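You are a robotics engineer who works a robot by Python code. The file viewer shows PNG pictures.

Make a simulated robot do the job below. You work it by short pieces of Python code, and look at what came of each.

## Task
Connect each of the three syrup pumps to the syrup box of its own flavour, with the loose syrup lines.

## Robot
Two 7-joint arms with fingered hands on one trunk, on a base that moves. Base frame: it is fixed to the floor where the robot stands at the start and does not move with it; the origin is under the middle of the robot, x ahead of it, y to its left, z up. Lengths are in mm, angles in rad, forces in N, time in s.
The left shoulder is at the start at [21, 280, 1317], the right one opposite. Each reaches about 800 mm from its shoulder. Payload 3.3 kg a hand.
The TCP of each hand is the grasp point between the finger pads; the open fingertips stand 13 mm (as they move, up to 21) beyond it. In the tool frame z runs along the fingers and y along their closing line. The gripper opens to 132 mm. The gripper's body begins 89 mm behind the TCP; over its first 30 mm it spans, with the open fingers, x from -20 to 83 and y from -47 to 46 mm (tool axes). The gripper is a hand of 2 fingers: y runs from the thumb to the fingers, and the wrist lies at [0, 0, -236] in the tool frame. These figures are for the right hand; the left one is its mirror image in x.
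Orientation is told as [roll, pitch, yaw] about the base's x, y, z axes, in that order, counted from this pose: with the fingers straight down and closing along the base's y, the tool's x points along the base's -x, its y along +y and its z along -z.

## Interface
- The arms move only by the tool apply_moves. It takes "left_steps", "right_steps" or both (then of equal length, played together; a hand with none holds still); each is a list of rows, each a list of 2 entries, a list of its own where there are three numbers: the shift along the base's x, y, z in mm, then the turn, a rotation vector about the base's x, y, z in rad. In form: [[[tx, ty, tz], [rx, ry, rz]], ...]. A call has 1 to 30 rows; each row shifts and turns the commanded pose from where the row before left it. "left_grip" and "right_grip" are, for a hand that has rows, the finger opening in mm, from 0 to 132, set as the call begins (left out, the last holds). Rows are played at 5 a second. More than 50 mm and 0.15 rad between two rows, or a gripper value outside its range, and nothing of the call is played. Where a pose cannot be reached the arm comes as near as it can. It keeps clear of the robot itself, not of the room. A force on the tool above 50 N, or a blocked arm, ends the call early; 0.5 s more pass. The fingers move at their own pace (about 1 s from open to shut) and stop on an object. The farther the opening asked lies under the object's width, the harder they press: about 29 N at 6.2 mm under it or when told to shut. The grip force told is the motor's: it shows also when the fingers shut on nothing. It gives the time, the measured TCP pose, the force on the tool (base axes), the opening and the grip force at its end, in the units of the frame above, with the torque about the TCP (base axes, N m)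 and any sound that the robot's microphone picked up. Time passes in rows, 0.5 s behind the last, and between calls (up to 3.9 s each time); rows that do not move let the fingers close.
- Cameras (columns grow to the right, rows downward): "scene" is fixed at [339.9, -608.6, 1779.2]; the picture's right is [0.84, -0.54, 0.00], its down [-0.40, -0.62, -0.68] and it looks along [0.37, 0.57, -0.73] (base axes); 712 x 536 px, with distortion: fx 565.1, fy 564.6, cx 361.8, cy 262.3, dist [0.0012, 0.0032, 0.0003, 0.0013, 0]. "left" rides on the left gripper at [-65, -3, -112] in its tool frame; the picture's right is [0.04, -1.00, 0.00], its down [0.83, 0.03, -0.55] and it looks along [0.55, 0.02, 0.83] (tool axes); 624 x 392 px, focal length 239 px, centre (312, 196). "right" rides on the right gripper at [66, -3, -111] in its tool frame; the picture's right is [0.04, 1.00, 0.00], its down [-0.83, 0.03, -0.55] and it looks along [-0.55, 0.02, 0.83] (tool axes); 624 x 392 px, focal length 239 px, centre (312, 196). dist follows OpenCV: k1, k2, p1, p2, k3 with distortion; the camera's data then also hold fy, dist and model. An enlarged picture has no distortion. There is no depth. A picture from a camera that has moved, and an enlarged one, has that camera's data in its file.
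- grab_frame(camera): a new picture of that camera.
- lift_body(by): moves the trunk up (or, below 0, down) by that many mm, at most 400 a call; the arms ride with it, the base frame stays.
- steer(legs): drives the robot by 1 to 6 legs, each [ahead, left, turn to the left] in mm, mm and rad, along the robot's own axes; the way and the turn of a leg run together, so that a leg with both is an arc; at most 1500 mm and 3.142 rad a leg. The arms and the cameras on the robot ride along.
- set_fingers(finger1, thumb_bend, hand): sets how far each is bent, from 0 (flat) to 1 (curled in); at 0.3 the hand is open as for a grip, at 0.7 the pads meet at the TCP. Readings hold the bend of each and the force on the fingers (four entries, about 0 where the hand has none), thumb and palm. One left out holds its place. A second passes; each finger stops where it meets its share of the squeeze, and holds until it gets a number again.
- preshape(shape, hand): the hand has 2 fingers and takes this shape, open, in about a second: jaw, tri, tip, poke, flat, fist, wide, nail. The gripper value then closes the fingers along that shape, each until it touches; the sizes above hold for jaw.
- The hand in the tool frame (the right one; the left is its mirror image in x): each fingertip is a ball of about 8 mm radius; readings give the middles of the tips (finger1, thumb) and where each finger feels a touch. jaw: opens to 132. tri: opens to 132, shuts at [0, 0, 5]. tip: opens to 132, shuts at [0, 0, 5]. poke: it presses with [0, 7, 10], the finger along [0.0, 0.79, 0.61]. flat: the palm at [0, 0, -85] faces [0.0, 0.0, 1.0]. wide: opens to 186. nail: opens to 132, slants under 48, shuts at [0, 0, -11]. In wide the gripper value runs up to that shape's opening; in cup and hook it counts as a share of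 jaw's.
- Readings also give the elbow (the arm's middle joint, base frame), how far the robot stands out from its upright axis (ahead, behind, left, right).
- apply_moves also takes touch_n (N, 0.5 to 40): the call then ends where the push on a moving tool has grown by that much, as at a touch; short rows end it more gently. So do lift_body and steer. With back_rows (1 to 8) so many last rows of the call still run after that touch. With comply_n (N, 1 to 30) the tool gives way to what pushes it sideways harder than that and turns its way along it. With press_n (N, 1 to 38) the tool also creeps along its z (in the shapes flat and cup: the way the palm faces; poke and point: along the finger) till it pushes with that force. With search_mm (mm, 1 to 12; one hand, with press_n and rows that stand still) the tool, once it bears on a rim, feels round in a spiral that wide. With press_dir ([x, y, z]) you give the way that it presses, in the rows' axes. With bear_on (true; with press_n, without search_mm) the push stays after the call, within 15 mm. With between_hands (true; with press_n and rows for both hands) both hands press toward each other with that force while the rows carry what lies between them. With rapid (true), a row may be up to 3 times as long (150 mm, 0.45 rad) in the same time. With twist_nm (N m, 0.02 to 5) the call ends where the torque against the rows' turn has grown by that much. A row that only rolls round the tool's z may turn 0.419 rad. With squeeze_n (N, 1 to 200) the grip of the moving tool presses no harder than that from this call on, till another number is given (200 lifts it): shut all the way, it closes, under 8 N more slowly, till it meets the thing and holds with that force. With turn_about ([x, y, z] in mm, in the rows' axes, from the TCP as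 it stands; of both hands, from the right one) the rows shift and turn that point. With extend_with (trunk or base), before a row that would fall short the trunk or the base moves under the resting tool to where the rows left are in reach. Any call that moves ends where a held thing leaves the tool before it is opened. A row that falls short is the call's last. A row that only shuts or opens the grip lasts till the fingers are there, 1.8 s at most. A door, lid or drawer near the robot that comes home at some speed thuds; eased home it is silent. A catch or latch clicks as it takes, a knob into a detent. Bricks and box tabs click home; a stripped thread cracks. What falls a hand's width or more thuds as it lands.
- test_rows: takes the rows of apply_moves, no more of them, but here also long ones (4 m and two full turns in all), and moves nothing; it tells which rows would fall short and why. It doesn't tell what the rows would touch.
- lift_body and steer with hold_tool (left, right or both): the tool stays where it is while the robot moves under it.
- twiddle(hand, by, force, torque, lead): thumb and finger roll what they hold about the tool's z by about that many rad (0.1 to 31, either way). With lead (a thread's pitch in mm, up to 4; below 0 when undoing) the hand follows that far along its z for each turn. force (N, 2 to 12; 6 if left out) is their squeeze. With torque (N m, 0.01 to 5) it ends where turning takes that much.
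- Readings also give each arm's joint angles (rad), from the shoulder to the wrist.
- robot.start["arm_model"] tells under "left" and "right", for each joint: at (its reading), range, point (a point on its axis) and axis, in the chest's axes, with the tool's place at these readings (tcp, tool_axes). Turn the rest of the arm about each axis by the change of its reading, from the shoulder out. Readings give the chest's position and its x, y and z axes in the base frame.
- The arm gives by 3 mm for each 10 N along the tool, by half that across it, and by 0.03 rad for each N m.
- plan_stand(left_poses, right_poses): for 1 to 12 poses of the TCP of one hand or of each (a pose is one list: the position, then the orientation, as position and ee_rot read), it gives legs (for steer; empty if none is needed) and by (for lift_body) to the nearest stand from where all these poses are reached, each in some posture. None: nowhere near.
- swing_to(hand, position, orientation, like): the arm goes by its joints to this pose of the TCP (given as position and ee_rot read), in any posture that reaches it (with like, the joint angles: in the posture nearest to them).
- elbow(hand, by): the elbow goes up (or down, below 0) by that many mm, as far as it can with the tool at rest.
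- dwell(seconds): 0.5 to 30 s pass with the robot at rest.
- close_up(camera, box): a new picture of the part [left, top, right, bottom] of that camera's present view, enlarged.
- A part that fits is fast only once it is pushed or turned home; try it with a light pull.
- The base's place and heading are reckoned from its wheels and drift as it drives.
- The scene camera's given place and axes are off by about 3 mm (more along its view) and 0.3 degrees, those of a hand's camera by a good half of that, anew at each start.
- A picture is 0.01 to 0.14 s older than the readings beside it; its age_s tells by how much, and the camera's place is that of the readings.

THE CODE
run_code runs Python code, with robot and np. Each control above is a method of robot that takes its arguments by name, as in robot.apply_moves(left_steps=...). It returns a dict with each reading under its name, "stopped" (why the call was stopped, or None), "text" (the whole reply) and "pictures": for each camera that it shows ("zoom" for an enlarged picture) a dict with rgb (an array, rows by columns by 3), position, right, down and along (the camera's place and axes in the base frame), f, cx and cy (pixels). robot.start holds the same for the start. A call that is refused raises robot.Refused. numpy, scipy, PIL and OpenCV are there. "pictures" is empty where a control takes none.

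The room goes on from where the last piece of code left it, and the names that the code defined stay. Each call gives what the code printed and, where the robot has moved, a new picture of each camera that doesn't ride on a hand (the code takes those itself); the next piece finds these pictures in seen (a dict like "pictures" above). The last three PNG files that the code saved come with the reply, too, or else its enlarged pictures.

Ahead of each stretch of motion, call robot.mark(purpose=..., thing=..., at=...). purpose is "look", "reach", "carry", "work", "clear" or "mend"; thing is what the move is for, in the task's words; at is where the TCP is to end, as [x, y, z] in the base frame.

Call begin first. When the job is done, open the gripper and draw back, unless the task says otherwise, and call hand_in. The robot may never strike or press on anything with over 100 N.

Request:
begin()

```text
The code runs in /workdir/runs/start0.
time: 0.0
left_position: [299.0, 175.7, 1322.6]
left_ee_rot: [0.001, 0.002, -0.003]
left_contact_force: [-0.3, 0.9, -0.6]
left_wrist_torque: [-0.01, 0.04, 0.02]
left_width: 131.8
left_gripper_force: 0.0
left_shape: jaw
left_bend: [0.3, 0.3]
left_finger forces: [0.1, 0.1, 0.1, 0.0, 0.0, 0.1]
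left_fingertips: [[-0.1, 75.2, 5.4], [0.4, -74.9, 4.7]]
left_joint angles: [2.752, 0.267, -1.981, 1.703, -1.461, 1.101, -1.894]
left_elbow: [142.0, 329.8, 1580.2]
right_position: [387.1, -133.9, 1340.2]
right_ee_rot: [-0.001, 0.002, 0.0]
right_contact_force: [0.1, 0.4, 0.0]
right_wrist_torque: [0.02, 0.01, -0.02]
right_width: 131.7
right_gripper_force: 0.0
right_shape: jaw
right_bend: [0.3, 0.3]
right_finger forces: [0.0, 0.0, 0.1, 0.1, 0.0, 0.0]
right_fingertips: [[-0.7, 73.7, 4.6], [-0.2, -74.2, 5.1]]
right_joint angles: [2.702, -0.202, -2.545, 1.121, -1.269, 1.473, 0.925]
right_elbow: [166.2, -201.4, 1559.9]
trunk travel left (down, up): [-598.0, 163.0]
robot x, y, heading: [-1.6, 1.1, -0.002]
stands out: [436.0, 280.0, 397.0, 341.0]
chest position: [6.2, 1.0, 1316.5]
chest axes: [[1.0, 0.0, -0.0081], [0.0, 1.0, -0.0005], [0.0081, 0.0005, 1.0]]
at 0 s; pictures: scene
```

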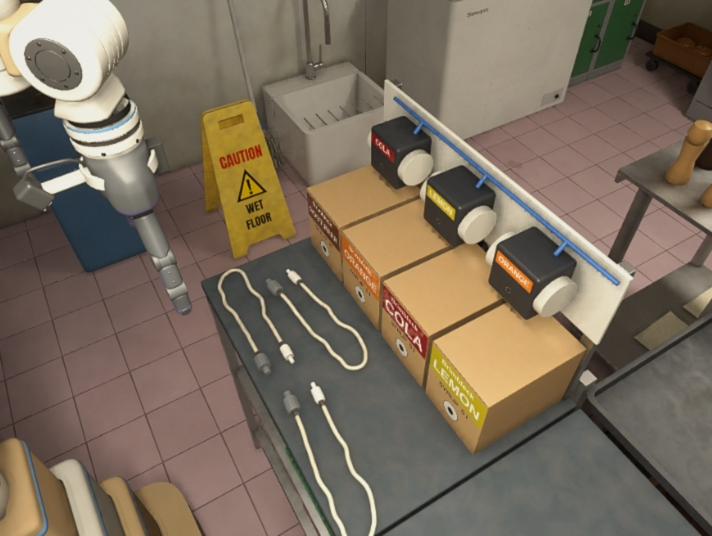

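```python
from PIL import Image
import cv2
print(robot.start.keys())
def save(p,name):
    Image.fromarray(p['rgb']).save(name)
z1=robot.close_up(camera='scene',box=[290,90,610,330])['pictures']['zoom'];save(z1,'a.png')
z2=robot.close_up(camera='scene',box=[200,250,440,430])['pictures']['zoom'];save(z2,'b.png')
z3=robot.close_up(camera='scene',box=[290,200,530,470])['pictures']['zoom'];save(z3,'c.png')
print({k:v for k,v in z1.items() if k!='rgb'},z1['rgb'].shape)
print({k:v for k,v in robot.start['pictures']['scene'].items() if k!='rgb'})
print(robot.start['arm_model'])
```

```text
dict_keys(['stopped', 'text', 'time', 'left_position', 'left_ee_rot', 'left_contact_force', 'left_wrist_torque', 'left_width', 'left_gripper_force', 'left_shape', 'left_bend', 'left_finger forces', 'left_fingertips', 'left_joint angles', 'left_elbow', 'right_position', 'right_ee_rot', 'right_contact_force', 'right_wrist_torque', 'right_width', 'right_gripper_force', 'right_shape', 'right_bend', 'right_finger forces', 'right_fingertips', 'right_joint angles', 'right_elbow', 'trunk travel left (down, up)', 'robot x, y, heading', 'stands out', 'chest position', 'chest axes', 'pictures', 'arm_model'])
{'position': array([ 339.9, -608.6, 1779.2]), 'right': array([ 0.8397, -0.5431,  0.    ]), 'down': array([-0.3981, -0.6155, -0.6802]), 'along': array([ 0.3694,  0.5712, -0.733 ]), 'f': 1258.7, 'cx': 160.1, 'cy': 386.0, 'age_s': 0.058} (539, 712, 3)
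{'position': array([ 339.9, -608.6, 1779.2]), 'right': array([ 0.8397, -0.5431,  0.    ]), 'down': array([-0.3981, -0.6155, -0.6802]), 'along': array([ 0.3694,  0.5712, -0.733 ]), 'f': 565.1, 'cx': 361.8, 'cy': 262.3, 'fy': 564.6, 'dist': array([0.0012, 0.0032, 0.0003, 0.0013, 0.    ]), 'model': 'radial', 'age_s': 0.058}
{'left': {'at': [2.75308, 0.26634, -1.98182, 1.70327, -1.46102, 1.10078, -1.89386], 'range': [[-1.15192, 2.96706], [-0.40143, 2.56563], [-2.56563, 2.56563], [0.03491, 2.51327], [-1.46608, 1.46608], [-2.00713, 2.00713], [-3.00197, 3.00197]], 'point': [[16.1, 213.5, 1.1], [16.1, 279.5, 1.1], [47.8, 302.5, 79.2], [134.8, 331.0, 263.5], [227.7, 154.6, 279.8], [287.9, 174.7, 248.3], [288.4, 174.7, 193.3]], 'axis': [[0.0, -1.0, -0.0005], [-0.9266, -0.0002, 0.3761], [-0.3628, -0.2628, -0.894], [0.8098, 0.3857, -0.442], [-0.4206, -0.1436, -0.8958], [-0.3178, 0.9482, -0.0028], [-0.0099, -0.0004, 1.0]], 'slides': [False, False, False, False, False, False, False], 'tcp': [290.2, 174.8, 12.0], 'tool_axes': [[-1.0, -0.0003, -0.0099], [-0.0003, 1.0, 0.0004], [0.0099, 0.0004, -1.0]]}, 'right': {'at': [2.70212, -0.20263, -2.54417, 1.12068, -1.26868, 1.47323, 0.92415], 'range': [[-1.15192, 2.96706], [-0.40143, 2.56563], [-2.56563, 2.56563], [0.03491, 2.51327], [-1.46608, 1.46608], [-2.00713, 2.00713], [-3.00197, 3.00197]], 'point': [[16.1, -214.9, 0.8], [16.1, -280.9, 0.8], [52.3, -263.4, 78.3], [156.6, -206.8, 246.5], [319.2, -92.9, 270.6], [375.5, -135.3, 264.3], [376.1, -135.3, 209.3]], 'axis': [[0.0, -1.0, -0.0005], [0.9062, 0.0002, -0.4228], [0.4142, 0.2008, 0.8878], [-0.5801, 0.8098, 0.0874], [0.0678, -0.059, 0.996], [0.6023, 0.7982, 0.0063], [0.0101, 0.0003, -0.9999]], 'slides': [False, False, False, False, False, False, False], 'tcp': [377.9, -135.3, 27.9], 'tool_axes':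 [[-0.9999, -0.0001, -0.0101], [-0.0001, 1.0, 0.0003], [0.0101, 0.0003, -0.9999]]}}
at 0 s; pictures: a.png, b.png, c.png
```

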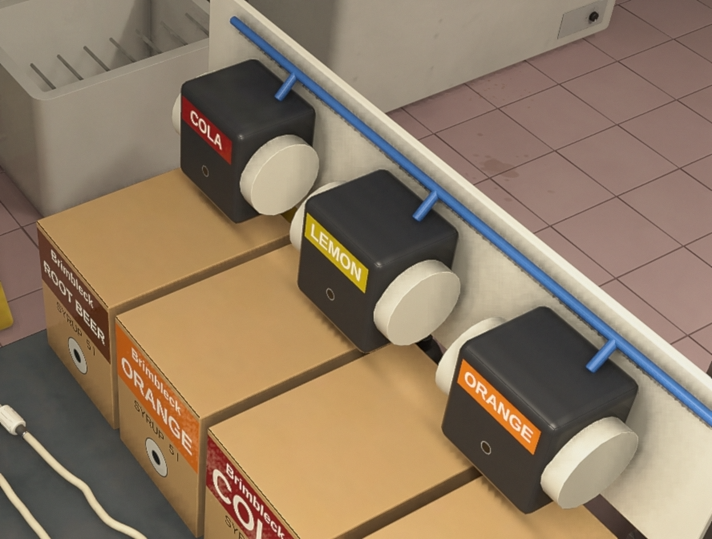

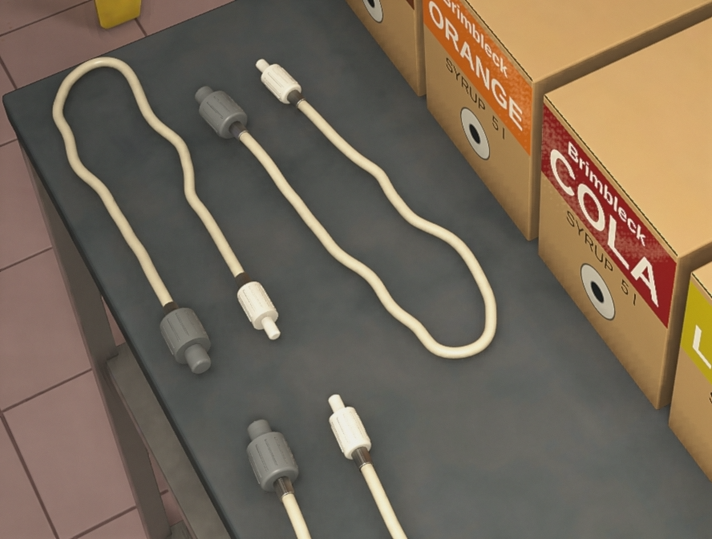

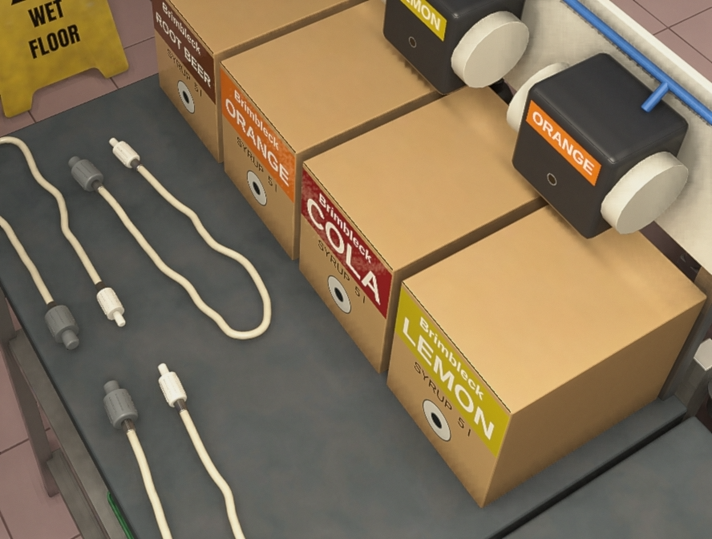

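```python
L0=robot.grab_frame(camera='left')['pictures']['left'];save(L0,'a.png')
R0=robot.grab_frame(camera='right')['pictures']['right'];save(R0,'b.png')
print({k:v for k,v in L0.items() if k!='rgb'})
print({k:v for k,v in R0.items() if k!='rgb'})
```

```text
{'position': array([ 365.5,  173.1, 1435.9]), 'right': array([-4.110e-02, -9.992e-01,  9.000e-04]), 'down': array([-0.8322,  0.0347,  0.5534]), 'along': array([-0.553 ,  0.0221, -0.8329]), 'f': 238.6, 'cx': 312.0, 'cy': 196.0, 'age_s': 0.031}
{'position': array([ 320.8, -135.4, 1448.5]), 'right': array([-4.070e-02,  9.992e-01,  8.000e-04]), 'down': array([0.833 , 0.0335, 0.5522]), 'along': array([ 0.5518,  0.0232, -0.8336]), 'f': 238.6, 'cx': 312.0, 'cy': 196.0, 'age_s': 0.024}
at 0 s; pictures: a.png, b.png
```

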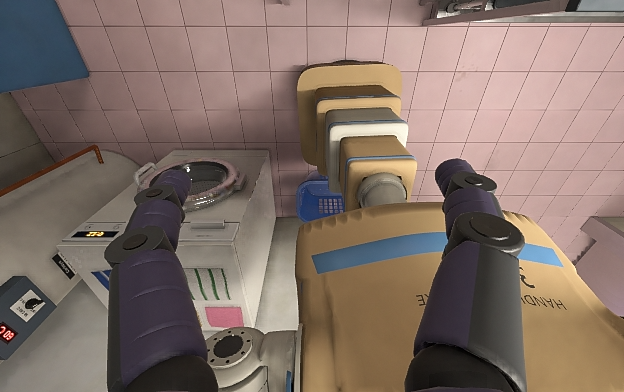

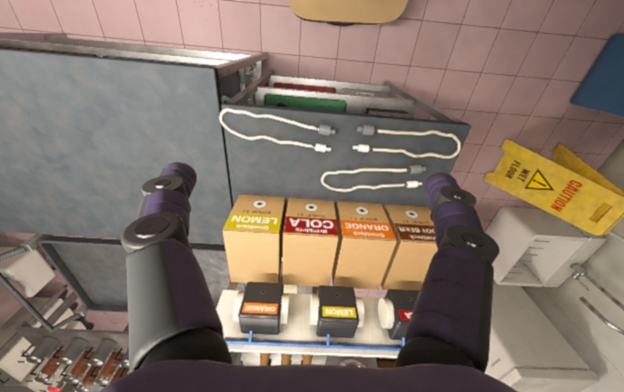

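```python
Ra=robot.close_up(camera='right',box=[305,110,470,214])['pictures']['zoom'];save(Ra,'a.png')
Rb=robot.close_up(camera='right',box=[210,90,375,194])['pictures']['zoom'];save(Rb,'b.png')
Rc=robot.close_up(camera='right',box=[210,180,450,340])['pictures']['zoom'];save(Rc,'c.png')
for p in (Ra,Rb,Rc): print({k:v for k,v in p.items() if k!='rgb'},p['rgb'].shape)
```

```text
{'position': array([ 320.8, -135.4, 1448.5]), 'right': array([-4.070e-02,  9.992e-01,  8.000e-04]), 'down': array([0.833 , 0.0335, 0.5522]), 'along': array([ 0.5518,  0.0232, -0.8336]), 'f': 899.4, 'cx': 27.4, 'cy': 324.2, 'age_s': 0.024} (392, 624, 3)
{'position': array([ 320.8, -135.4, 1448.5]), 'right': array([-4.070e-02,  9.992e-01,  8.000e-04]), 'down': array([0.833 , 0.0335, 0.5522]), 'along': array([ 0.5518,  0.0232, -0.8336]), 'f': 899.4, 'cx': 385.5, 'cy': 399.5, 'age_s': 0.024} (392, 624, 3)
{'position': array([ 320.8, -135.4, 1448.5]), 'right': array([-4.070e-02,  9.992e-01,  8.000e-04]), 'down': array([0.833 , 0.0335, 0.5522]), 'along': array([ 0.5518,  0.0232, -0.8336]), 'f': 584.6, 'cx': 267.9, 'cy': 39.2, 'age_s': 0.024} (392, 624, 3)
at 0 s; pictures: a.png, b.png, c.png
```

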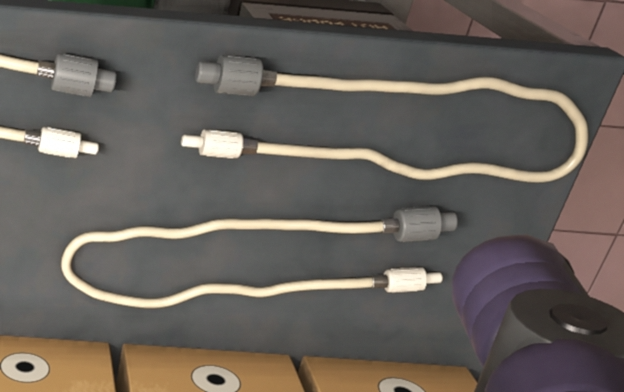

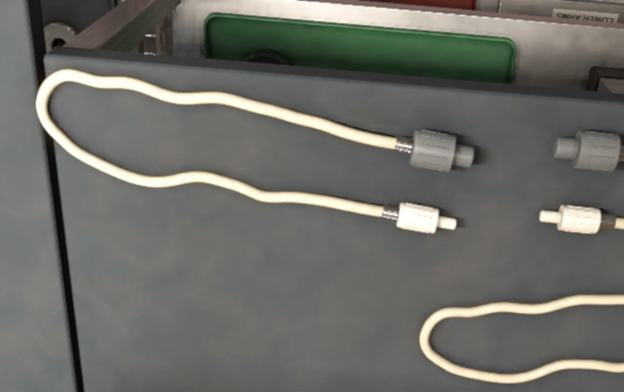

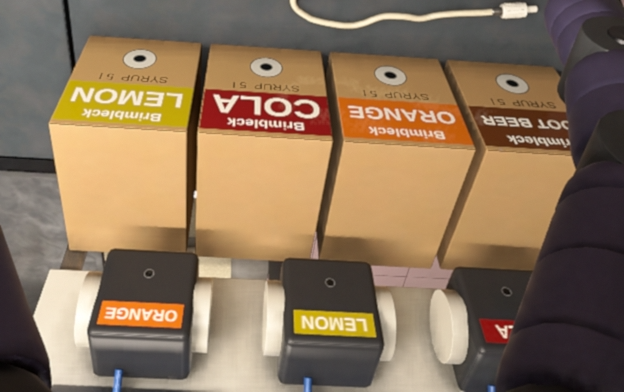

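```python
np.set_printoptions(precision=1,suppress=True)
def ray(p,u,v):
    d=p['along']+p['right']*(u-p['cx'])/p['f']+p['down']*(v-p['cy'])/p.get('fy',p['f'])
    return np.array(p['position'],float),d/np.linalg.norm(d)
def tri(*obs):
    A=np.zeros((3,3));b=np.zeros(3);rs=[]
    for p,u,v in obs:
        o,d=ray(p,u,v);M=np.eye(3)-np.outer(d,d);A+=M;b+=M@o;rs.append((o,M))
    x=np.linalg.solve(A,b)
    return x,[round(float(np.linalg.norm(M@(x-o))),1) for o,M in rs]
def proj(p,X):
    d=np.array(X)-p['position'];z=d@p['along']
    return np.array([p['cx']+p['f']*(d@p['right'])/z,p['cy']+p.get('fy',p['f'])*(d@p['down'])/z])
def onplane(p,u,v,ax,val):
    o,d=ray(p,u,v);return o+d*(val-o[ax])/d[ax]
print('pump cola',tri((z1,205.5,171),(Rc,506,291)))
print('pump lemon',tri((z1,330.5,294.5),(Rc,330,282)))
print('pump orange',tri((z1,486,447.5),(Rc,148.5,273)))
print('box rb',tri((z3,185.5,96),(Rc,512,84)))
print('box orange',tri((z3,256.5,188),(Rc,390,75)))
print('box cola',tri((z3,339,294),(Rc,266,67)))
print('box lemon',tri((z3,436.5,421),(Rc,139,58.5)))
print('A grey',tri((z2,185,335),(Ra,241,76)),'A white',tri((z2,257,304),(Ra,221,143)))
print('B grey',tri((z2,222,113),(Ra,418,224)),'B white',tri((z2,281,83),(Ra,405,279)))
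print('C grey',tri((z2,272,461),(Rb,433,150)),'C white',tri((z2,350,432),(Rb,418,218)))
print('lemon box top front corner right',tri((z3,513,413),(Rc,49,123)))
print('lemon box top front corner left',tri((z3,402,281),(Rc,187,130)))
print('lemon box bottom front corner right',tri((z3,484,506),(Rc,89,37)))
print('lemon box top back corner right',tri((z3,705,299),(Rc,68,250)))
```

```text
pump cola (array([ 870.9,  137.5, 1080.6]), [1.6, 1.6])
pump lemon (array([ 868.4,  -48.5, 1076.2]), [2.0, 2.0])
pump orange (array([ 864.1, -238.4, 1073.8]), [1.8, 1.8])
box rb (array([753. , 184. , 872.4]), [3.6, 3.6])
box orange (array([751.8,  33.5, 863.3]), [3.6, 3.6])
box cola (array([ 748.7, -121.2,  859.3]), [3.4, 3.4])
box lemon (array([ 744.1, -278.7,  856.2]), [3.5, 3.5])
A grey (array([515.3,  23.2, 817.7]), [5.4, 5.4]) A white (array([565.6,  16.4, 821.2]), [4.3, 4.3])
B grey (array([619. , 172.2, 834.9]), [4.6, 4.6]) B white (array([670.7, 178.1, 830.3]), [4.0, 4.0])
C grey (array([518.8, -94.3, 821.2]), [4.5, 4.5]) C white (array([ 570.9, -101.9,  819. ]), [4.4, 4.4])
lemon box top front corner right (array([ 743.7, -350.5,  980.4]), [2.4, 2.4])
lemon box top front corner left (array([ 746.7, -204.8,  981.6]), [2.3, 2.3])
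lemon box bottom front corner right (array([ 745.7, -351.4,  811.3]), [2.5, 2.5])
lemon box top back corner right (array([ 948. , -359.3,  985.7]), [2.9, 2.9])
at 0 s; pictures: none, as the robot has not moved
```

```python
zf=robot.close_up(camera='scene',box=[0,100,280,330])['pictures']['zoom'];save(zf,'a.png')
zr=robot.close_up(camera='right',box=[200,0,500,188])['pictures']['zoom'];save(zr,'b.png')
zl=robot.close_up(camera='left',box=[100,140,260,300])['pictures']['zoom'];save(zl,'c.png')
def length(p,pts,z=815):
    P=np.array([onplane(p,u,v,2,z) for u,v in pts]);return np.linalg.norm(np.diff(P,axis=0),axis=1).sum(),P.min(0),P.max(0)
print('A',length(Ra,[(277,79),(340,85),(400,86),(440,89),(487,83),(520,93),(555,97),(575,115),(581,140),(572,165),(540,177),(480,169),(425,175),(400,168),(370,155),(310,152),(257,148)]))
print('B',length(Ra,[(383,228),(300,226),(220,224),(180,233),(135,232),(85,239),(69,255),(70,277),(100,295),(155,302),(205,289),(255,292),(310,286),(373,283)]))
print('C',length(Rb,[(396,144),(350,135),(300,118),(220,98),(175,97),(120,84),(65,75),(45,92),(45,120),(75,150),(115,172),(155,182),(200,177),(235,186),(265,197),(310,198),(383,212)]))
print('table edge',onplane(Rb,50,55,2,808),onplane(Ra,620,57,2,808))
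print('base front',onplane(R0,350,24,2,250),onplane(R0,350,24,2,100))
```

```text
A (np.float64(517.1648805575525), array([519.4,  47.4, 815. ]), array([591.8, 288.1, 815. ]))
B (np.float64(533.138256922463), array([637.9, -87.1, 815. ]), array([713.8, 163.9, 815. ]))
C (np.float64(527.4173407482037), array([ 483.8, -365.7,  815. ]), array([ 573.4, -119.2,  815. ]))
table edge [ 472.7 -357.4  808. ] [499.1 296.  808. ]
base front [267.1  18.5 250. ] [260.4  37.8 100. ]
at 0 s; pictures: a.png, b.png, c.png
```

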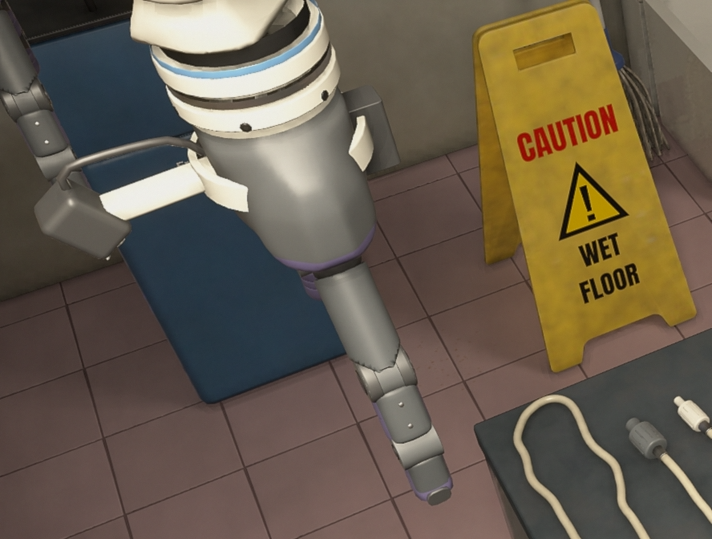

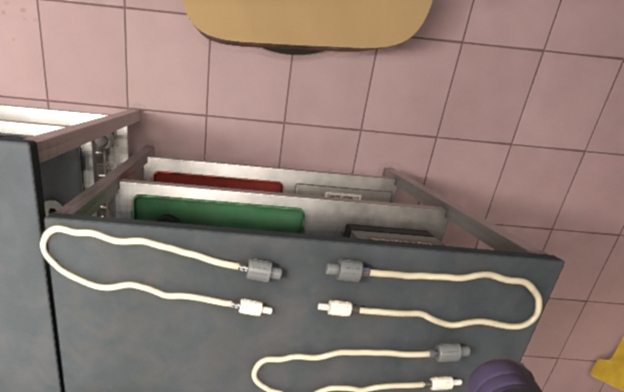

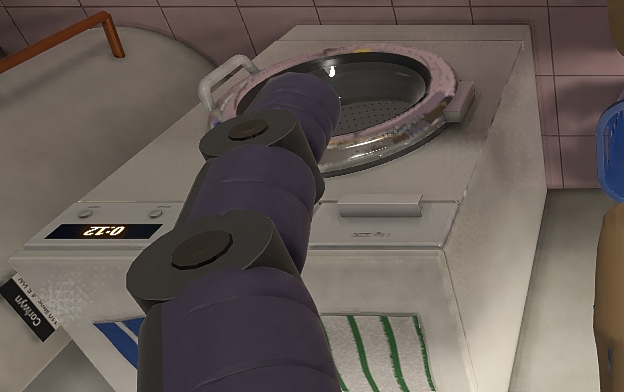

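```python
from scipy.spatial.transform import Rotation as Rot
from scipy.optimize import least_squares
def adj(p,dv):
    q=dict(p);Rm=Rot.from_rotvec(dv[3:6]).as_matrix()
    q['position']=p['position']+dv[:3]
    for k in('right','down','along'):q[k]=Rm@p[k]
    return q
obs={'pc':((z1,205.5,171),(Rc,506,291)),'pl':((z1,330.5,294.5),(Rc,330,282)),'po':((z1,486,447.5),(Rc,148.5,273)),
'br':((z3,185.5,96),(Rc,512,84)),'bo':((z3,256.5,188),(Rc,390,75)),'bc':((z3,339,294),(Rc,266,67)),'bl':((z3,436.5,421),(Rc,139,58.5)),
'Ag':((z2,185,335),(Ra,241,76)),'Aw':((z2,257,304),(Ra,221,143)),'Bg':((z2,222,113),(Ra,418,224)),'Bw':((z2,281,83),(Ra,405,279)),
'Cg':((z2,272,461),(Rb,433,150)),'Cw':((z2,350,432),(Rb,418,218)),
'c1':((z3,513,413),(Rc,49,123)),'c2':((z3,402,281),(Rc,187,130)),'c3':((z3,484,506),(Rc,89,37)),'c4':((z3,705,299),(Rc,68,250))}
def pts(x):
    return {k:tri((adj(a[0],x[:6]),a[1],a[2]),(adj(b[0],x[6:]),b[1],b[2]))[0] for k,(a,b) in obs.items()}
def res(x,w=1):
    P=pts(x);r=[]
    for k,(a,b) in obs.items():
        r+=list((proj(adj(a[0],x[:6]),P[k])-a[1:])/1.0);r+=list((proj(adj(b[0],x[6:]),P[k])-b[1:])/1.0)
    for g in(['pc','pl','po'],['br','bo','bc','bl'],['Ag','Bg','Cg'],['Aw','Bw','Cw'],['c1','c2','c4']):
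        z=np.array([P[k][2] for k in g]);r+=list((z-z.mean())/1.0)
    r+=list(x[:3]/3)+list(x[3:6]/0.005)+list(x[6:9]/2*w)+list(x[9:]/0.003*w)
    return np.array(r)
for w in (1,0.1):
    s=least_squares(res,np.zeros(12),x_scale=[1,1,1,.002,.002,.002]*2,args=(w,))
    print(s.cost,s.x[:3],np.degrees(s.x[3:6]),s.x[6:9],np.degrees(s.x[9:]))
    print({k:v for k,v in pts(s.x).items()})
print('scene only')
for k in('br','bo','bc','bl'):print(k,onplane(*obs[k][0],2,860),onplane(*obs[k][1],2,860))
for k in('pc','pl','po'):print(k,onplane(*obs[k][0],2,1076),onplane(*obs[k][1],2,1076))
for k in('Ag','Bg','Cg','Aw','Bw','Cw'):print(k,onplane(*obs[k][0],2,822),onplane(*obs[k][1],2,822))
```

```text
24.212674262655824 [1.7 1.3 0.7] [ 0.1  0.  -0.5] [-0.7 -0.6 -0.3] [0.1 0.1 0.1]
{'pc': array([ 888.4,  149.3, 1067.9]), 'pl': array([ 880.2,  -44.2, 1067.7]), 'po': array([ 871.8, -237.7, 1067.9]), 'br': array([767.7, 198.6, 853.4]), 'bo': array([761.6,  40.3, 851. ]), 'bc': array([ 755.1, -118.4,  851.4]), 'bl': array([ 748.3, -277.8,  850.8]), 'Ag': array([518.4,  26.6, 814. ]), 'Aw': array([569.7,  20.5, 815.3]), 'Bg': array([628.2, 184.2, 819. ]), 'Bw': array([681.8, 191.2, 812.7]), 'Cg': array([520.9, -92.4, 819.9]), 'Cw': array([573.7, -99.6, 815.8]), 'c1': array([ 747.5, -350.3,  976.3]), 'c2': array([ 752.3, -203.5,  976. ]), 'c3': array([ 749.1, -350.8,  806.4]), 'c4': array([ 955.6, -359.9,  978.9])}
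20.647163181557598 [ 0.1  0.4 -0.3] [ 0.2  0.2 -0. ] [ -6.5 -19.5  11.3] [0.1 0.3 0.6]
{'pc': array([ 858. ,  124.1, 1092.1]), 'pl': array([ 851.5,  -62.1, 1091.8]), 'po': array([ 844.8, -248.4, 1092. ]), 'br': array([740.8, 170.9, 886. ]), 'bo': array([736. ,  18.5, 883.7]), 'bc': array([ 730.9, -134.3,  884.1]), 'bl': array([ 725.6, -287.7,  883.4]), 'Ag': array([501.9,   3.5, 848.9]), 'Aw': array([551.4,  -2. , 850. ]), 'Bg': array([606.5, 156.1, 853.3]), 'Bw': array([658. , 163.2, 847.1]), 'Cg': array([ 505.2, -111. ,  854.5]), 'Cw': array([ 556.1, -117.5,  850.4]), 'c1': array([ 725.7, -357.6, 1004.1]), 'c2': array([ 729.3, -216.2, 1003.9]), 'c3': array([ 726.7, -358. ,  840.6]), 'c4': array([ 926.1, -365.3, 1005.9])}
scene only
br [755.7 190.8 860. ] [766.2 194.2 860. ]
bo [750.   32.6 860. ] [758.2  36.8 860. ]
bc [ 745.1 -123.9  860. ] [ 752.  -119.7  860. ]
bl [ 739.  -281.9  860. ] [ 745.3 -276.8  860. ]
pc [ 873.1  140.1 1076. ] [ 880.1  142.7 1076. ]
pl [ 866.6  -50.6 1076. ] [ 871.6  -47.1 1076. ]
po [ 860.6 -241.  1076. ] [ 863.7 -237.2 1076. ]
Ag [509.4  17.5 822. ] [519.2  24.3 822. ]
Bg [618.8 178.7 822. ] [629.8 182.1 822. ]
Cg [514.3 -96.8 822. ] [523.1 -93.1 822. ]
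Aw [561.4  13.2 822. ] [569.6  18.2 822. ]
Bw [670.1 181.1 822. ] [679.4 185.5 822. ]
Cw [ 565.9 -105.7  822. ] [ 574.2 -100.6  822. ]
at 0 s; pictures: none, as the robot has not moved
```

```python
np.set_printoptions(precision=2,suppress=True)
AM=robot.start['arm_model']
R0m=np.diag([-1.,1,-1])
def R_of(e): return Rot.from_euler('xyz',e).as_matrix()@R0m
def e_of(R): return Rot.from_matrix(R@R0m.T).as_euler('xyz')
def fk(h,q,full=False):
    m=AM[h];R=np.eye(3);t=np.zeros(3);P=[];Ax=[]
    for i in range(7):
        a=np.array(m['axis'][i]);a=a/np.linalg.norm(a);p=np.array(m['point'][i])
        P.append(R@p+t);Ax.append(R@a)
        Ri=Rot.from_rotvec(a*(q[i]-m['at'][i])).as_matrix()
        t=R@(p-Ri@p)+t;R=R@Ri
    T=np.array(m['tool_axes']).T
    if full: return R@np.array(m['tcp'])+t,R@T,np.array(P),np.array(Ax)
    return R@np.array(m['tcp'])+t,R@T
def toolR(h,psi,th):
    # psi: heading of the plug's nose, th: tilt of the fingers from the vertical; camera on top
    a=np.array([np.cos(psi),np.sin(psi),0]);up=np.array([0,0,1.])
    z=np.sin(th)*a-np.cos(th)*up;c=np.cos(th)*a+np.sin(th)*up
    x=c if h=='right' else -c
    return np.array([x,np.cross(z,x),z]).T
def ik(h,p,R,chest,q0,it=60,wn=0.0):
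    rg=np.array(AM[h]['range']);q=np.clip(np.array(q0,float),rg[:,0]+.03,rg[:,1]-.03);pt=np.array(p)-chest
    def f(q):
        pp,RR=fk(h,q);return np.r_[(pp-pt)/100,Rot.from_matrix(RR@R.T).as_rotvec()*2,(q-q0)*0.02]
    s=least_squares(f,q,bounds=(rg[:,0]+.02,rg[:,1]-.02),max_nfev=it)
    r=f(s.x);return s.x,np.linalg.norm(r[:3])*100,np.linalg.norm(r[3:6])/2
for h in('left','right'):
    pp,RR,P,Ax=fk(h,AM[h]['at'],True);print(h,pp,np.linalg.norm(P[3]-P[1]),np.linalg.norm(P[5]-P[3]),np.linalg.norm(pp-P[5]))
psi0=np.radians(-2.3);th=np.radians(50)
def pose(h,p,psi,th): return list(map(float,p))+list(map(float,e_of(toolR(h,psi,th))))
Rp=[pose('right',p,ps,th) for p,ps in [((628,184,820),np.pi/2),((682,191,818),np.pi/2),((521,-92,820),np.pi/2),((574,-100,818),np.pi/2),((745,40,851),psi0),((731,-277,851),psi0),((865,-44,1068),psi0),((857,-237,1068),psi0)]]
Lp=[pose('left',p,ps,th) for p,ps in [((518,27,820),-np.pi/2),((570,20,818),-np.pi/2),((738,-118,851),psi0),((873,149,1068),psi0)]]
r=robot.plan_stand(left_poses=Lp,right_poses=Rp);print(r['text'] if r else r)
```

```text
left [290.2 174.8  12. ] 292.56742812555194 219.3178971265227 236.31121429166242
right [ 377.9 -135.3   27.9] 292.57400773137726 230.9681796265451 236.41218242721757
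legs: None
by: None
at 0 s; pictures: scene
```

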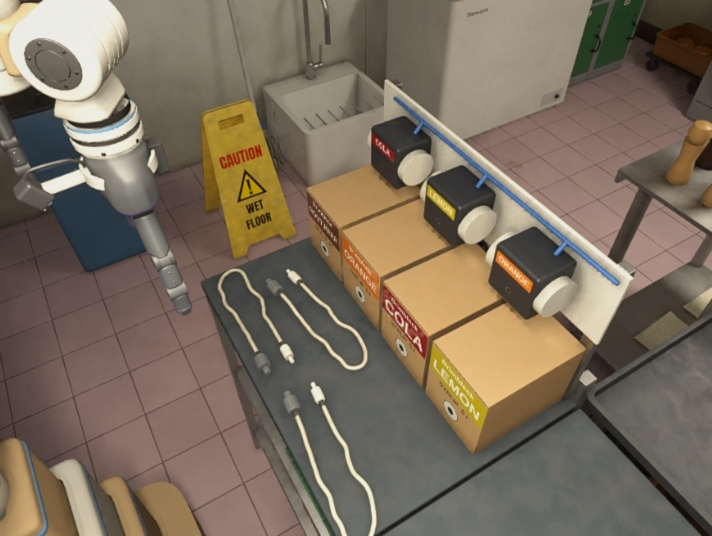

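```python
def skew(a): return np.array([[0,-a[2],a[1]],[a[2],0,-a[0]],[-a[1],a[0],0]])
PRE={}
for h in AM:
    m=AM[h];A=[np.array(a)/np.linalg.norm(a) for a in m['axis']]
    PRE[h]=(A,[skew(a) for a in A],[skew(a)@skew(a) for a in A],np.array(m['point']),np.array(m['at']),np.array(m['tcp']),np.array(m['tool_axes']).T,np.array(m['range']))
I3=np.eye(3)
def fk(h,q):
    A,K,K2,Pt,at,tcp,T,rg=PRE[h];R=I3;t=np.zeros(3);P=np.zeros((7,3));Ax=np.zeros((7,3));d=q-at;s=np.sin(d);c=1-np.cos(d)
    for i in range(7):
        P[i]=R@Pt[i]+t;Ax[i]=R@A[i];R=R@(I3+s[i]*K[i]+c[i]*K2[i]);t=P[i]-R@Pt[i]
    return R@tcp+t,R@T,P,Ax
def rv(M): return cv2.Rodrigues(M)[0].ravel()
def ik(h,p,R,chest,q0,it=40,center=0.0):
    rg=PRE[h][7];lo=rg[:,0]+.02;hi=rg[:,1]-.02;q=np.clip(np.array(q0,float),lo,hi);pt=np.array(p)-chest;mid=(lo+hi)/2;half=(hi-lo)/2
    for k in range(it):
        pp,RR,P,Ax=fk(h,q);e=np.r_[(pt-pp)/300,rv(R@RR.T)]
        if center==0 and np.linalg.norm(e)<1e-3:break
        J=np.vstack([np.cross(Ax,pp-P).T/300,Ax.T])
        free=np.ones(7)
        for _ in range(3):
            Jf=J*free;Ji=Jf.T@np.linalg.inv(Jf@Jf.T+1e-3*np.eye(6));dq=Ji@e
            if center and k<it-5: dq+=(np.eye(7)-Ji@Jf)@(-center*((q-mid)/half)**5*free)
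            bad=((q<=lo+1e-9)&(dq<0))|((q>=hi-1e-9)&(dq>0))
            if not bad.any():break
            free[bad]=0
        n=np.abs(dq).max();q=np.clip(q+dq*min(1,0.4/max(n,1e-9)),lo,hi)
    pp,RR,P,Ax=fk(h,q)
    return q,np.linalg.norm(pt-pp),np.linalg.norm(rv(R@RR.T))
rng=np.random.default_rng(0)
def best(h,p,R,chest,n=8):
    rg=PRE[h][7];out=[]
    for k in range(n):
        q,ep,er=ik(h,p,R,chest,rg[:,0]+(rg[:,1]-rg[:,0])*rng.uniform(.15,.85,7),it=45,center=0.3)
        mg=np.min(np.minimum(q-rg[:,0],rg[:,1]-q))
        out.append((mg if ep<2 and er<.01 else -(ep/300+er),q))
    out.sort(key=lambda t:-t[0]);return out[0]
RT=[('Bg',(628,184,820),np.pi/2),('Bw',(682,191,818),np.pi/2),('Cg',(521,-92,820),np.pi/2),('Cw',(574,-100,818),np.pi/2),('bo',(745,40,851),psi0),('bl',(731,-277,851),psi0),('pl',(865,-44,1068),psi0),('po',(857,-237,1068),psi0)]
LT=[('Ag',(518,27,820),-np.pi/2),('Aw',(570,20,818),-np.pi/2),('bc',(738,-118,851),psi0),('pc',(873,149,1068),psi0)]
import time;t0=time.time()
for chest in ([190,0,1150],[190,50,1050]):
  for thd in (40,55):
    print(chest,thd)
    for h,TT in(('right',RT),('left',LT)):
        for n,p,ps in TT:
            m,q=best(h,p,toolR(h,ps,np.radians(thd)),np.array(chest,float));print('  ',h,n,round(m,2),q,(fk(h,q)[2][3]+chest).round())
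print(time.time()-t0)
```

```text
[190, 0, 1150] 40
   right Bg -0.01 [ 1.46 -0.38 -2.07  0.64 -0.47  0.52  2.98] [ 464. -149. 1110.]
   right Bw -0.18 [ 1.5  -0.38 -2.55  0.6   0.11  0.63 -2.8 ] [ 468. -158. 1111.]
   right Cg 0.38 [ 1.09  0.75 -1.3   1.95 -1.01 -0.02  2.62] [ 416. -459. 1052.]
   right Cw 0.43 [ 1.15  0.67 -1.31  1.68 -1.04  0.1   2.48] [ 433. -441. 1059.]
   right bo 0.02 [ 0.88 -0.38 -0.94  0.94  0.41 -1.36  2.19] [ 419. -152.  997.]
   right bl 0.49 [ 1.53  0.71 -1.74  1.74 -0.98 -0.66 -2.23] [ 445. -449. 1136.]
   right pl -0.07 [ 1.57 -0.38 -0.31  0.38 -0.03 -1.33  2.13] [ 473. -165. 1178.]
   right po 0.36 [ 1.26 -0.04 -0.09  1.06 -0.14 -1.63  1.84] [ 492. -267. 1088.]
   left Ag 0.29 [ 1.09  0.55 -1.3   1.9  -1.03 -0.14  2.71] [ 443.  408. 1037.]
   left Aw 0.37 [ 1.1   0.44 -1.23  1.61 -1.1  -0.06  2.55] [ 456.  380. 1036.]
   left bc -0.13 [ 1.03 -0.38 -1.04  0.86 -0.37 -1.25  2.98] [ 437.  148. 1028.]
   left pc 0.25 [ 1.39 -0.15 -0.17  0.77 -0.25 -1.47  2.02] [ 494.  232. 1128.]
[190, 0, 1150] 55
   right Bg 0.08 [ 1.43 -0.27 -2.42  0.78  0.23  0.47 -2.92] [ 476. -184. 1092.]
   right Bw -0.16 [ 1.33 -0.28 -2.09  0.45 -0.14  0.69  2.98] [ 468. -177. 1072.]
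   right Cg -0.3 [ 1.8  -0.21  2.55  1.98  1.45 -0.08  2.98] [ 492. -235. 1194.]
   right Cw 0.54 [ 0.93  0.74 -1.14  1.59 -0.93  0.29  2.26] [ 400. -458. 1022.]
   right bo 0.11 [ 1.29 -0.29 -1.62  0.95 -0.88 -1.11 -2.26] [ 467. -171. 1076.]
   right bl 0.59 [ 0.22  0.18 -0.21  1.91  0.1  -1.17  1.78] [ 298. -328.  877.]
   right pl 0.13 [ 1.81 -0.27 -1.56  0.47 -1.02 -0.5  -2.51] [ 471. -175. 1216.]
   right po 0.5 [ 1.94  0.41 -1.82  1.28 -0.97 -0.4  -2.3 ] [ 467. -373. 1245.]
   left Ag 0.49 [ 0.74  0.62 -0.98  1.84 -0.98 -0.02  2.38] [387. 428. 976.]
   left Aw 0.48 [ 0.87  0.52 -1.04  1.57 -0.98  0.09  2.3 ] [418. 403. 992.]
   left bc -0.04 [ 1.02 -0.38 -1.4   0.87 -0.02 -1.21  2.98] [ 430.  145. 1020.]
   left pc 0.55 [ 1.92  0.17 -1.85  1.06 -0.92 -0.32 -2.31] [ 482.  303. 1245.]
[190, 50, 1050] 40
   right Bg 0.23 [ 1.45 -0.17 -1.22  0.83 -1.2   0.07  2.5 ] [ 488. -155. 1029.]
   right Bw 0.07 [ 1.73 -0.33 -2.45  0.64  0.03  0.84 -2.77] [ 476. -120. 1072.]
   right Cg 0.2 [ 1.43  0.94 -1.34  2.1  -1.06  0.25  2.8 ] [ 398. -451. 1030.]
   right Cw 0.37 [ 1.47  0.85 -1.39  1.83 -1.09  0.34  2.64] [ 418. -432. 1034.]
   right bo 0.16 [ 1.84 -0.24 -1.85  1.06 -1.24 -0.28 -1.79] [ 474. -135. 1117.]
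   right bl 0.35 [ 1.84  0.84 -1.79  1.8  -1.12 -0.41 -2.2 ] [ 414. -430. 1103.]
   right pl -0.06 [ 1.91 -0.35 -0.15  0.05  0.   -1.3   1.96] [ 454. -128. 1169.]
   right po 0.35 [ 1.63 -0.05 -0.1   0.67  0.62 -1.61  1.08] [ 495. -214. 1097.]
   left Ag 0.02 [ 1.16  0.29 -0.95  1.9  -1.45 -0.16  2.98] [475. 390. 953.]
   left Aw 0.15 [ 1.37  0.31 -1.25  1.65 -1.17  0.02  2.85] [ 488.  393. 1005.]
   left bc -0.34 [ 1.19 -0.38 -0.95  0.96 -0.75 -1.27 -2.98] [455. 200. 969.]
   left pc -0.07 [ 1.9  -0.31 -0.08  0.05  0.   -1.27  1.85] [ 458.  238. 1169.]
[190, 50, 1050] 55
   right Bg 0.38 [ 1.21 -0.02 -1.02  1.04 -1.09  0.02  2.38] [ 484. -202.  963.]
   right Bw 0.18 [ 1.64 -0.16 -2.39  0.79  0.26  0.67 -2.81] [ 491. -164. 1051.]
   right Cg 0.43 [ 1.    1.03 -0.99  2.04 -0.98  0.35  2.58] [ 357. -469.  972.]
   right Cw 0.47 [ 1.17  0.94 -1.15  1.77 -1.    0.46  2.46] [ 388. -451.  986.]
   right bo 0.3 [ 1.01 -0.1  -1.26  1.43  0.76 -1.58  2.1 ] [ 454. -174.  906.]
   right bl 0.5 [ 1.53  0.99 -1.54  2.01 -0.95 -0.82 -2.36] [ 389. -459. 1044.]
   right pl 0.16 [ 1.45 -0.25 -0.44  0.91  0.2  -1.47  1.89] [ 487. -149. 1043.]
   right po 0.45 [ 2.16  0.43 -1.9   1.11 -1.02 -0.12 -2.41] [ 440. -327. 1198.]
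   left Ag 0.22 [ 1.03  0.51 -1.03  1.98 -1.05 -0.06  2.79] [442. 450. 927.]
   left Aw 0.37 [ 1.08  0.42 -1.02  1.7  -1.08  0.03  2.64] [457. 426. 936.]
   left bc -0.21 [ 1.13 -0.38 -1.23  1.06 -0.18 -1.35  2.98] [446. 196. 949.]
   left pc 0.24 [ 2.1  -0.16 -2.03  0.56 -0.99  0.1  -2.32] [ 456.  257. 1185.]
5.970196008682251
at 0 s; pictures: none, as the robot has not moved
```

```python
def toolR(h,psi,th,roll=0.0):
    a=np.array([np.cos(psi),np.sin(psi),0]);up=np.array([0,0,1.])
    z=np.sin(th)*a-np.cos(th)*up;c=np.cos(th)*a+np.sin(th)*up
    x=c if h=='right' else -c
    return Rot.from_rotvec(a*roll).as_matrix()@np.array([x,np.cross(z,x),z]).T
seeds=[np.array([1.1,0.5,-1.1,1.5,-0.9,0.1,2.4]),np.array([1.0,0.0,-0.6,1.2,0.1,-1.2,2.0])]
def fam(h,p,R,chest):
    rg=PRE[h][7];out=[]
    for s in seeds:
        q,ep,er=ik(h,p,R,chest,s,it=35,center=0.3)
        mg=min(np.min(np.minimum(q-rg[:,0],rg[:,1]-q)),q[3]-0.3)
        out.append((mg if ep<2 and er<.01 else -(ep/300+er),q))
    out.sort(key=lambda t:-t[0]);return out[0]
for thd in (50,):
 for cy in (-20,30,80,130):
  for cz in (1180,1100,1020):
    chest=np.array([176.,cy,cz]);line=''
    for h,TT in(('right',RT),('left',LT)):
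        for n,p,ps in TT:
            rolls=[0] if n[0] in 'ABC' else ([0,.35,.7] if h=='right' else [0,-.35,-.7])
            rs=[(fam(h,p,toolR(h,ps,np.radians(thd),r),chest)[0],r) for r in rolls]
            m,r=max(rs);line+=f' {n}:{m:.2f}'+(f'({r})' if n[0] not in 'ABC' else '')
    print(thd,cy,cz,line)
print('neighbour table corner',onplane(zr,36,141,2,805),'leg foot',onplane(zr,142,115,2,0),'bench feet',onplane(zr,150,148,2,0),onplane(zr,390,170,2,0))
print('base',[onplane(zr,u,v,2,200).round() for u,v in[(185,0),(215,40),(300,48),(400,42),(432,0)]])
```

```text
50 -20 1180  Bg:-0.06 Bw:-0.38 Cg:0.50 Cw:0.48 bo:0.11(0.7) bl:0.59(0) pl:0.08(0.35) po:0.40(0) Ag:0.49 Aw:0.47 bc:0.06(-0.7) pc:0.34(0)
50 -20 1100  Bg:0.02 Bw:-0.30 Cg:0.42 Cw:0.43 bo:0.10(0.7) bl:0.55(0) pl:0.05(0.35) po:0.37(0) Ag:0.39 Aw:0.42 bc:0.06(-0.7) pc:0.31(0)
50 -20 1020  Bg:0.02 Bw:-0.12 Cg:0.17 Cw:0.34 bo:0.06(0.35) bl:0.32(0) pl:0.02(0.7) po:0.35(0) Ag:0.13 Aw:0.29 bc:0.02(-0.35) pc:0.29(0)
50 30 1180  Bg:0.11 Bw:-0.17 Cg:0.52 Cw:0.49 bo:0.19(0.35) bl:0.56(0) pl:0.15(0.35) po:0.46(0) Ag:0.47 Aw:0.46 bc:0.02(-0.7) pc:0.26(0)
50 30 1100  Bg:0.20 Bw:-0.04 Cg:0.47 Cw:0.44 bo:0.19(0.35) bl:0.43(0) pl:0.13(0.35) po:0.43(0) Ag:0.35 Aw:0.40 bc:0.02(-0.7) pc:0.23(0)
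50 30 1020  Bg:0.24 Bw:0.01 Cg:0.26 Cw:0.40 bo:0.18(0.35) bl:0.32(0) pl:0.11(0.35) po:0.43(0) Ag:0.08 Aw:0.26 bc:0.02(-0.7) pc:0.21(-0.35)
50 80 1180  Bg:0.31 Bw:-0.05 Cg:0.53 Cw:0.49 bo:0.27(0) bl:0.56(0) pl:0.26(0) po:0.51(0) Ag:0.45 Aw:0.45 bc:-0.13(-0.7) pc:0.16(-0.35)
50 80 1100  Bg:0.39 Bw:0.08 Cg:0.48 Cw:0.45 bo:0.32(0) bl:0.35(0) pl:0.22(0) po:0.48(0) Ag:0.34 Aw:0.38 bc:-0.09(-0.7) pc:0.14(-0.35)
50 80 1020  Bg:0.32 Bw:0.16 Cg:0.37 Cw:0.40 bo:0.31(0) bl:0.32(0) pl:0.19(0.35) po:0.48(0.35) Ag:0.07 Aw:0.26 bc:-0.11(-0.7) pc:0.12(-0.35)
50 130 1180  Bg:0.46 Bw:0.01 Cg:0.52 Cw:0.48 bo:0.40(0) bl:0.59(0) pl:0.34(0) po:0.58(0) Ag:0.45 Aw:0.45 bc:-0.30(-0.7) pc:0.09(-0.35)
50 130 1100  Bg:0.38 Bw:0.21 Cg:0.47 Cw:0.44 bo:0.45(0) bl:0.35(0) pl:0.31(0) po:0.53(0.7) Ag:0.36 Aw:0.37 bc:-0.27(-0.7) pc:0.06(-0.35)
50 130 1020  Bg:0.32 Bw:0.32 Cg:0.41 Cw:0.38 bo:0.33(0) bl:0.32(0) pl:0.28(0) po:0.46(0.7) Ag:0.09 Aw:0.30 bc:-0.29(-0.7) pc:0.05(-0.7)
neighbour table corner [ 389.28 -358.17  805.  ] leg foot [ 405.74 -359.99    0.  ] bench feet [ 479.14 -343.68    0.  ] [505.47 291.1    0.  ]
base [array([ 196., -233.,  200.]), array([ 257., -173.,  200.]), array([263.,   0., 200.]), array([245., 202., 200.]), array([176., 249., 200.])]
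at 0 s; pictures: none, as the robot has not moved
```

```python
def show(r,h='right'):
    print('t',r['time'],'stopped',r['stopped'],'pos',r[h+'_position'],'rot',r[h+'_ee_rot'],'F',r[h+'_contact_force'],'T',r[h+'_wrist_torque'],'w',r[h+'_width'],'gf',r[h+'_gripper_force'],'tips',r[h+'_fingertips'],'q',r[h+'_joint angles'],'elbow',r[h+'_elbow'])
robot.mark(purpose='reach',thing='white plug of the rear syrup line',at=[682,191,818])
r=robot.steer(legs=[[165,130,0]]);print(r['text'])
def cu(cam,box): return robot.close_up(camera=cam,box=[int(round(b)) for b in box])['pictures']['zoom']
def gf(cam): return robot.grab_frame(camera=cam)['pictures'][cam]
R1=gf('right');save(R1,'a.png')
def zoom_at(cam,full,X,half=52):
    u,v=proj(full,X);H,W=full['rgb'].shape[:2];hv=half*H/W
    u=np.clip(u,half,W-half);v=np.clip(v,hv,H-hv)
    return cu(cam,[u-half,v-hv,u+half,v+hv])
G={'pc':(888,149,1068),'pl':(880,-44,1068),'po':(872,-238,1068),'bo':(762,40,851),'bc':(755,-118,851),'bl':(748,-278,851),'Bw':(682,191,816),'Bg':(628,184,820),'Aw':(570,20,816),'Ag':(518,27,820),'Cw':(574,-100,816),'Cg':(521,-92,820)}
Z1={k:zoom_at('right',R1,X) for k,X in G.items()}
r=robot.lift_body(by=-215);print(r['text'])
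R2=gf('right');save(R2,'b.png')
Z2={k:zoom_at('right',R2,X) for k,X in G.items()}
```

```text
time: 2.3
left_position: [463.8, 308.3, 1323.0]
left_ee_rot: [-0.001, 0.004, -0.003]
left_contact_force: [0.2, 0.1, 0.5]
left_wrist_torque: [-0.01, 0.01, 0.01]
left_width: 131.8
left_gripper_force: 0.1
left_shape: jaw
left_bend: [0.3, 0.3]
left_finger forces: [0.0, 0.0, 0.0, 0.0, 0.1, 0.1]
left_fingertips: [[-0.1, 75.2, 5.4], [0.4, -74.9, 4.7]]
left_joint angles: [2.752, 0.267, -1.984, 1.702, -1.461, 1.101, -1.897]
left_elbow: [304.2, 464.0, 1578.7]
right_position: [550.7, -2.3, 1338.5]
right_ee_rot: [-0.002, 0.004, 0.0]
right_contact_force: [-0.1, 0.0, -0.3]
right_wrist_torque: [0.03, 0.0, -0.01]
right_width: 131.7
right_gripper_force: 0.2
right_shape: jaw
right_bend: [0.3, 0.3]
right_finger forces: [0.1, 0.0, 0.0, 0.1, 0.1, 0.1]
right_fingertips: [[-0.7, 73.7, 4.6], [-0.2, -74.2, 5.1]]
right_joint angles: [2.702, -0.206, -2.55, 1.119, -1.265, 1.478, 0.923]
right_elbow: [325.0, -76.7, 1558.5]
trunk travel left (down, up): [-598.0, 163.0]
robot x, y, heading: [162.2, 137.1, -0.002]
stands out: [438.0, 302.0, 398.0, 340.0]
chest position: [170.1, 132.9, 1314.6]
chest axes: [[1.0, -0.0011, -0.0089], [0.0011, 1.0, -0.0009], [0.0089, 0.0009, 1.0]]
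time: 5.4
left_position: [462.5, 307.0, 1109.6]
left_ee_rot: [-0.001, 0.002, -0.005]
left_contact_force: [-0.5, 0.1, -0.4]
left_wrist_torque: [-0.01, -0.02, -0.01]
left_width: 131.8
left_gripper_force: 0.0
left_shape: jaw
left_bend: [0.3, 0.3]
left_finger forces: [0.0, 0.1, 0.0, 0.1, 0.1, 0.0]
left_fingertips: [[-0.1, 75.2, 5.4], [0.4, -74.9, 4.7]]
left_joint angles: [2.81, 0.297, -1.941, 1.758, -1.454, 1.098, -1.838]
left_elbow: [312.9, 471.3, 1361.9]
right_position: [548.9, -2.7, 1124.6]
right_ee_rot: [-0.002, 0.002, -0.002]
right_contact_force: [-0.3, -0.8, -0.4]
right_wrist_torque: [-0.01, 0.0, -0.01]
right_width: 131.7
right_gripper_force: 0.0
right_shape: jaw
right_bend: [0.3, 0.3]
right_finger forces: [0.1, 0.0, 0.0, 0.0, 0.0, 0.1]
right_fingertips: [[-0.7, 73.7, 4.6], [-0.2, -74.2, 5.1]]
right_joint angles: [2.791, -0.14, -2.459, 1.22, -1.223, 1.407, 1.031]
right_elbow: [326.7, -91.5, 1359.3]
trunk travel left (down, up): [-383.0, 378.0]
robot x, y, heading: [162.0, 136.9, -0.002]
stands out: [435.0, 302.0, 403.0, 338.0]
chest position: [178.0, 132.1, 1104.0]
chest axes: [[0.9981, -0.0012, -0.0617], [0.0012, 1.0, -0.0004], [0.0617, 0.0004, 0.9981]]
at 5 s; pictures: scene, a.png, b.png
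```

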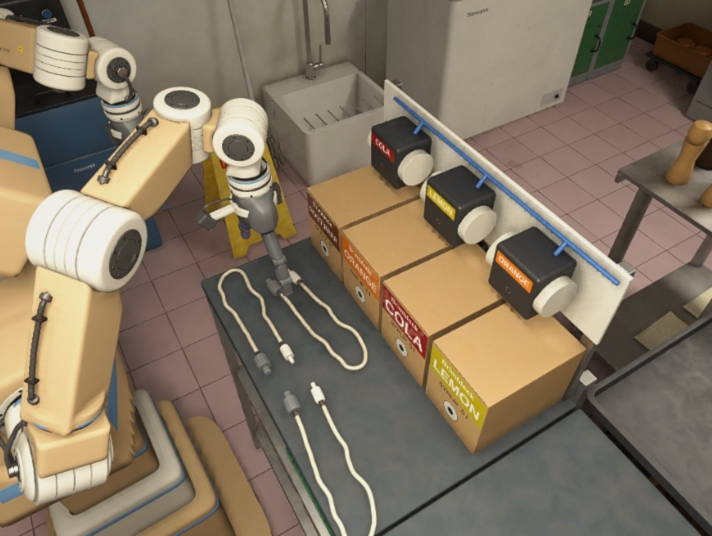

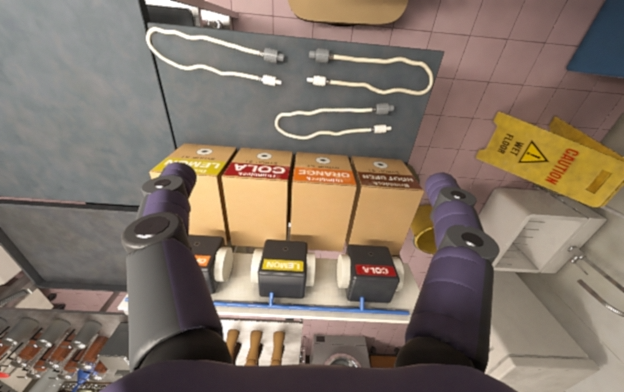

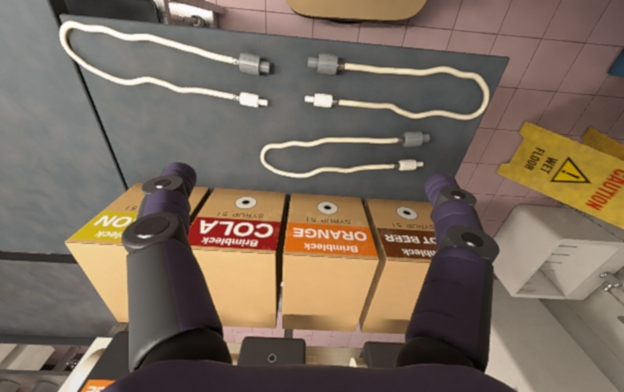

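```python
def sheet(ps,name,cols=2):
    ims=[p['rgb'] if isinstance(p,dict) else p for p in ps];H=max(i.shape[0] for i in ims);W=max(i.shape[1] for i in ims)
    rows=(len(ims)+cols-1)//cols;S=np.zeros((rows*H,cols*W,3),np.uint8)
    for k,i in enumerate(ims):S[k//cols*H:k//cols*H+i.shape[0],k%cols*W:k%cols*W+i.shape[1]]=i
    Image.fromarray(S).save(name)
sheet([Z1['Bw'],Z2['Bw'],Z1['Aw'],Z2['Aw']],'a.png')
sheet([Z1['bo'],Z2['bo'],Z1['bc'],Z2['bc']],'b.png')
sheet([Z1['pl'],Z2['pl'],Z1['pc'],Z1['po']],'c.png')
print(Z1['Bw']['rgb'].shape,Z1['Bw']['f'])
```

```text
(392, 624, 3) 1431.7
at 5 s; pictures: a.png, b.png, c.png
```

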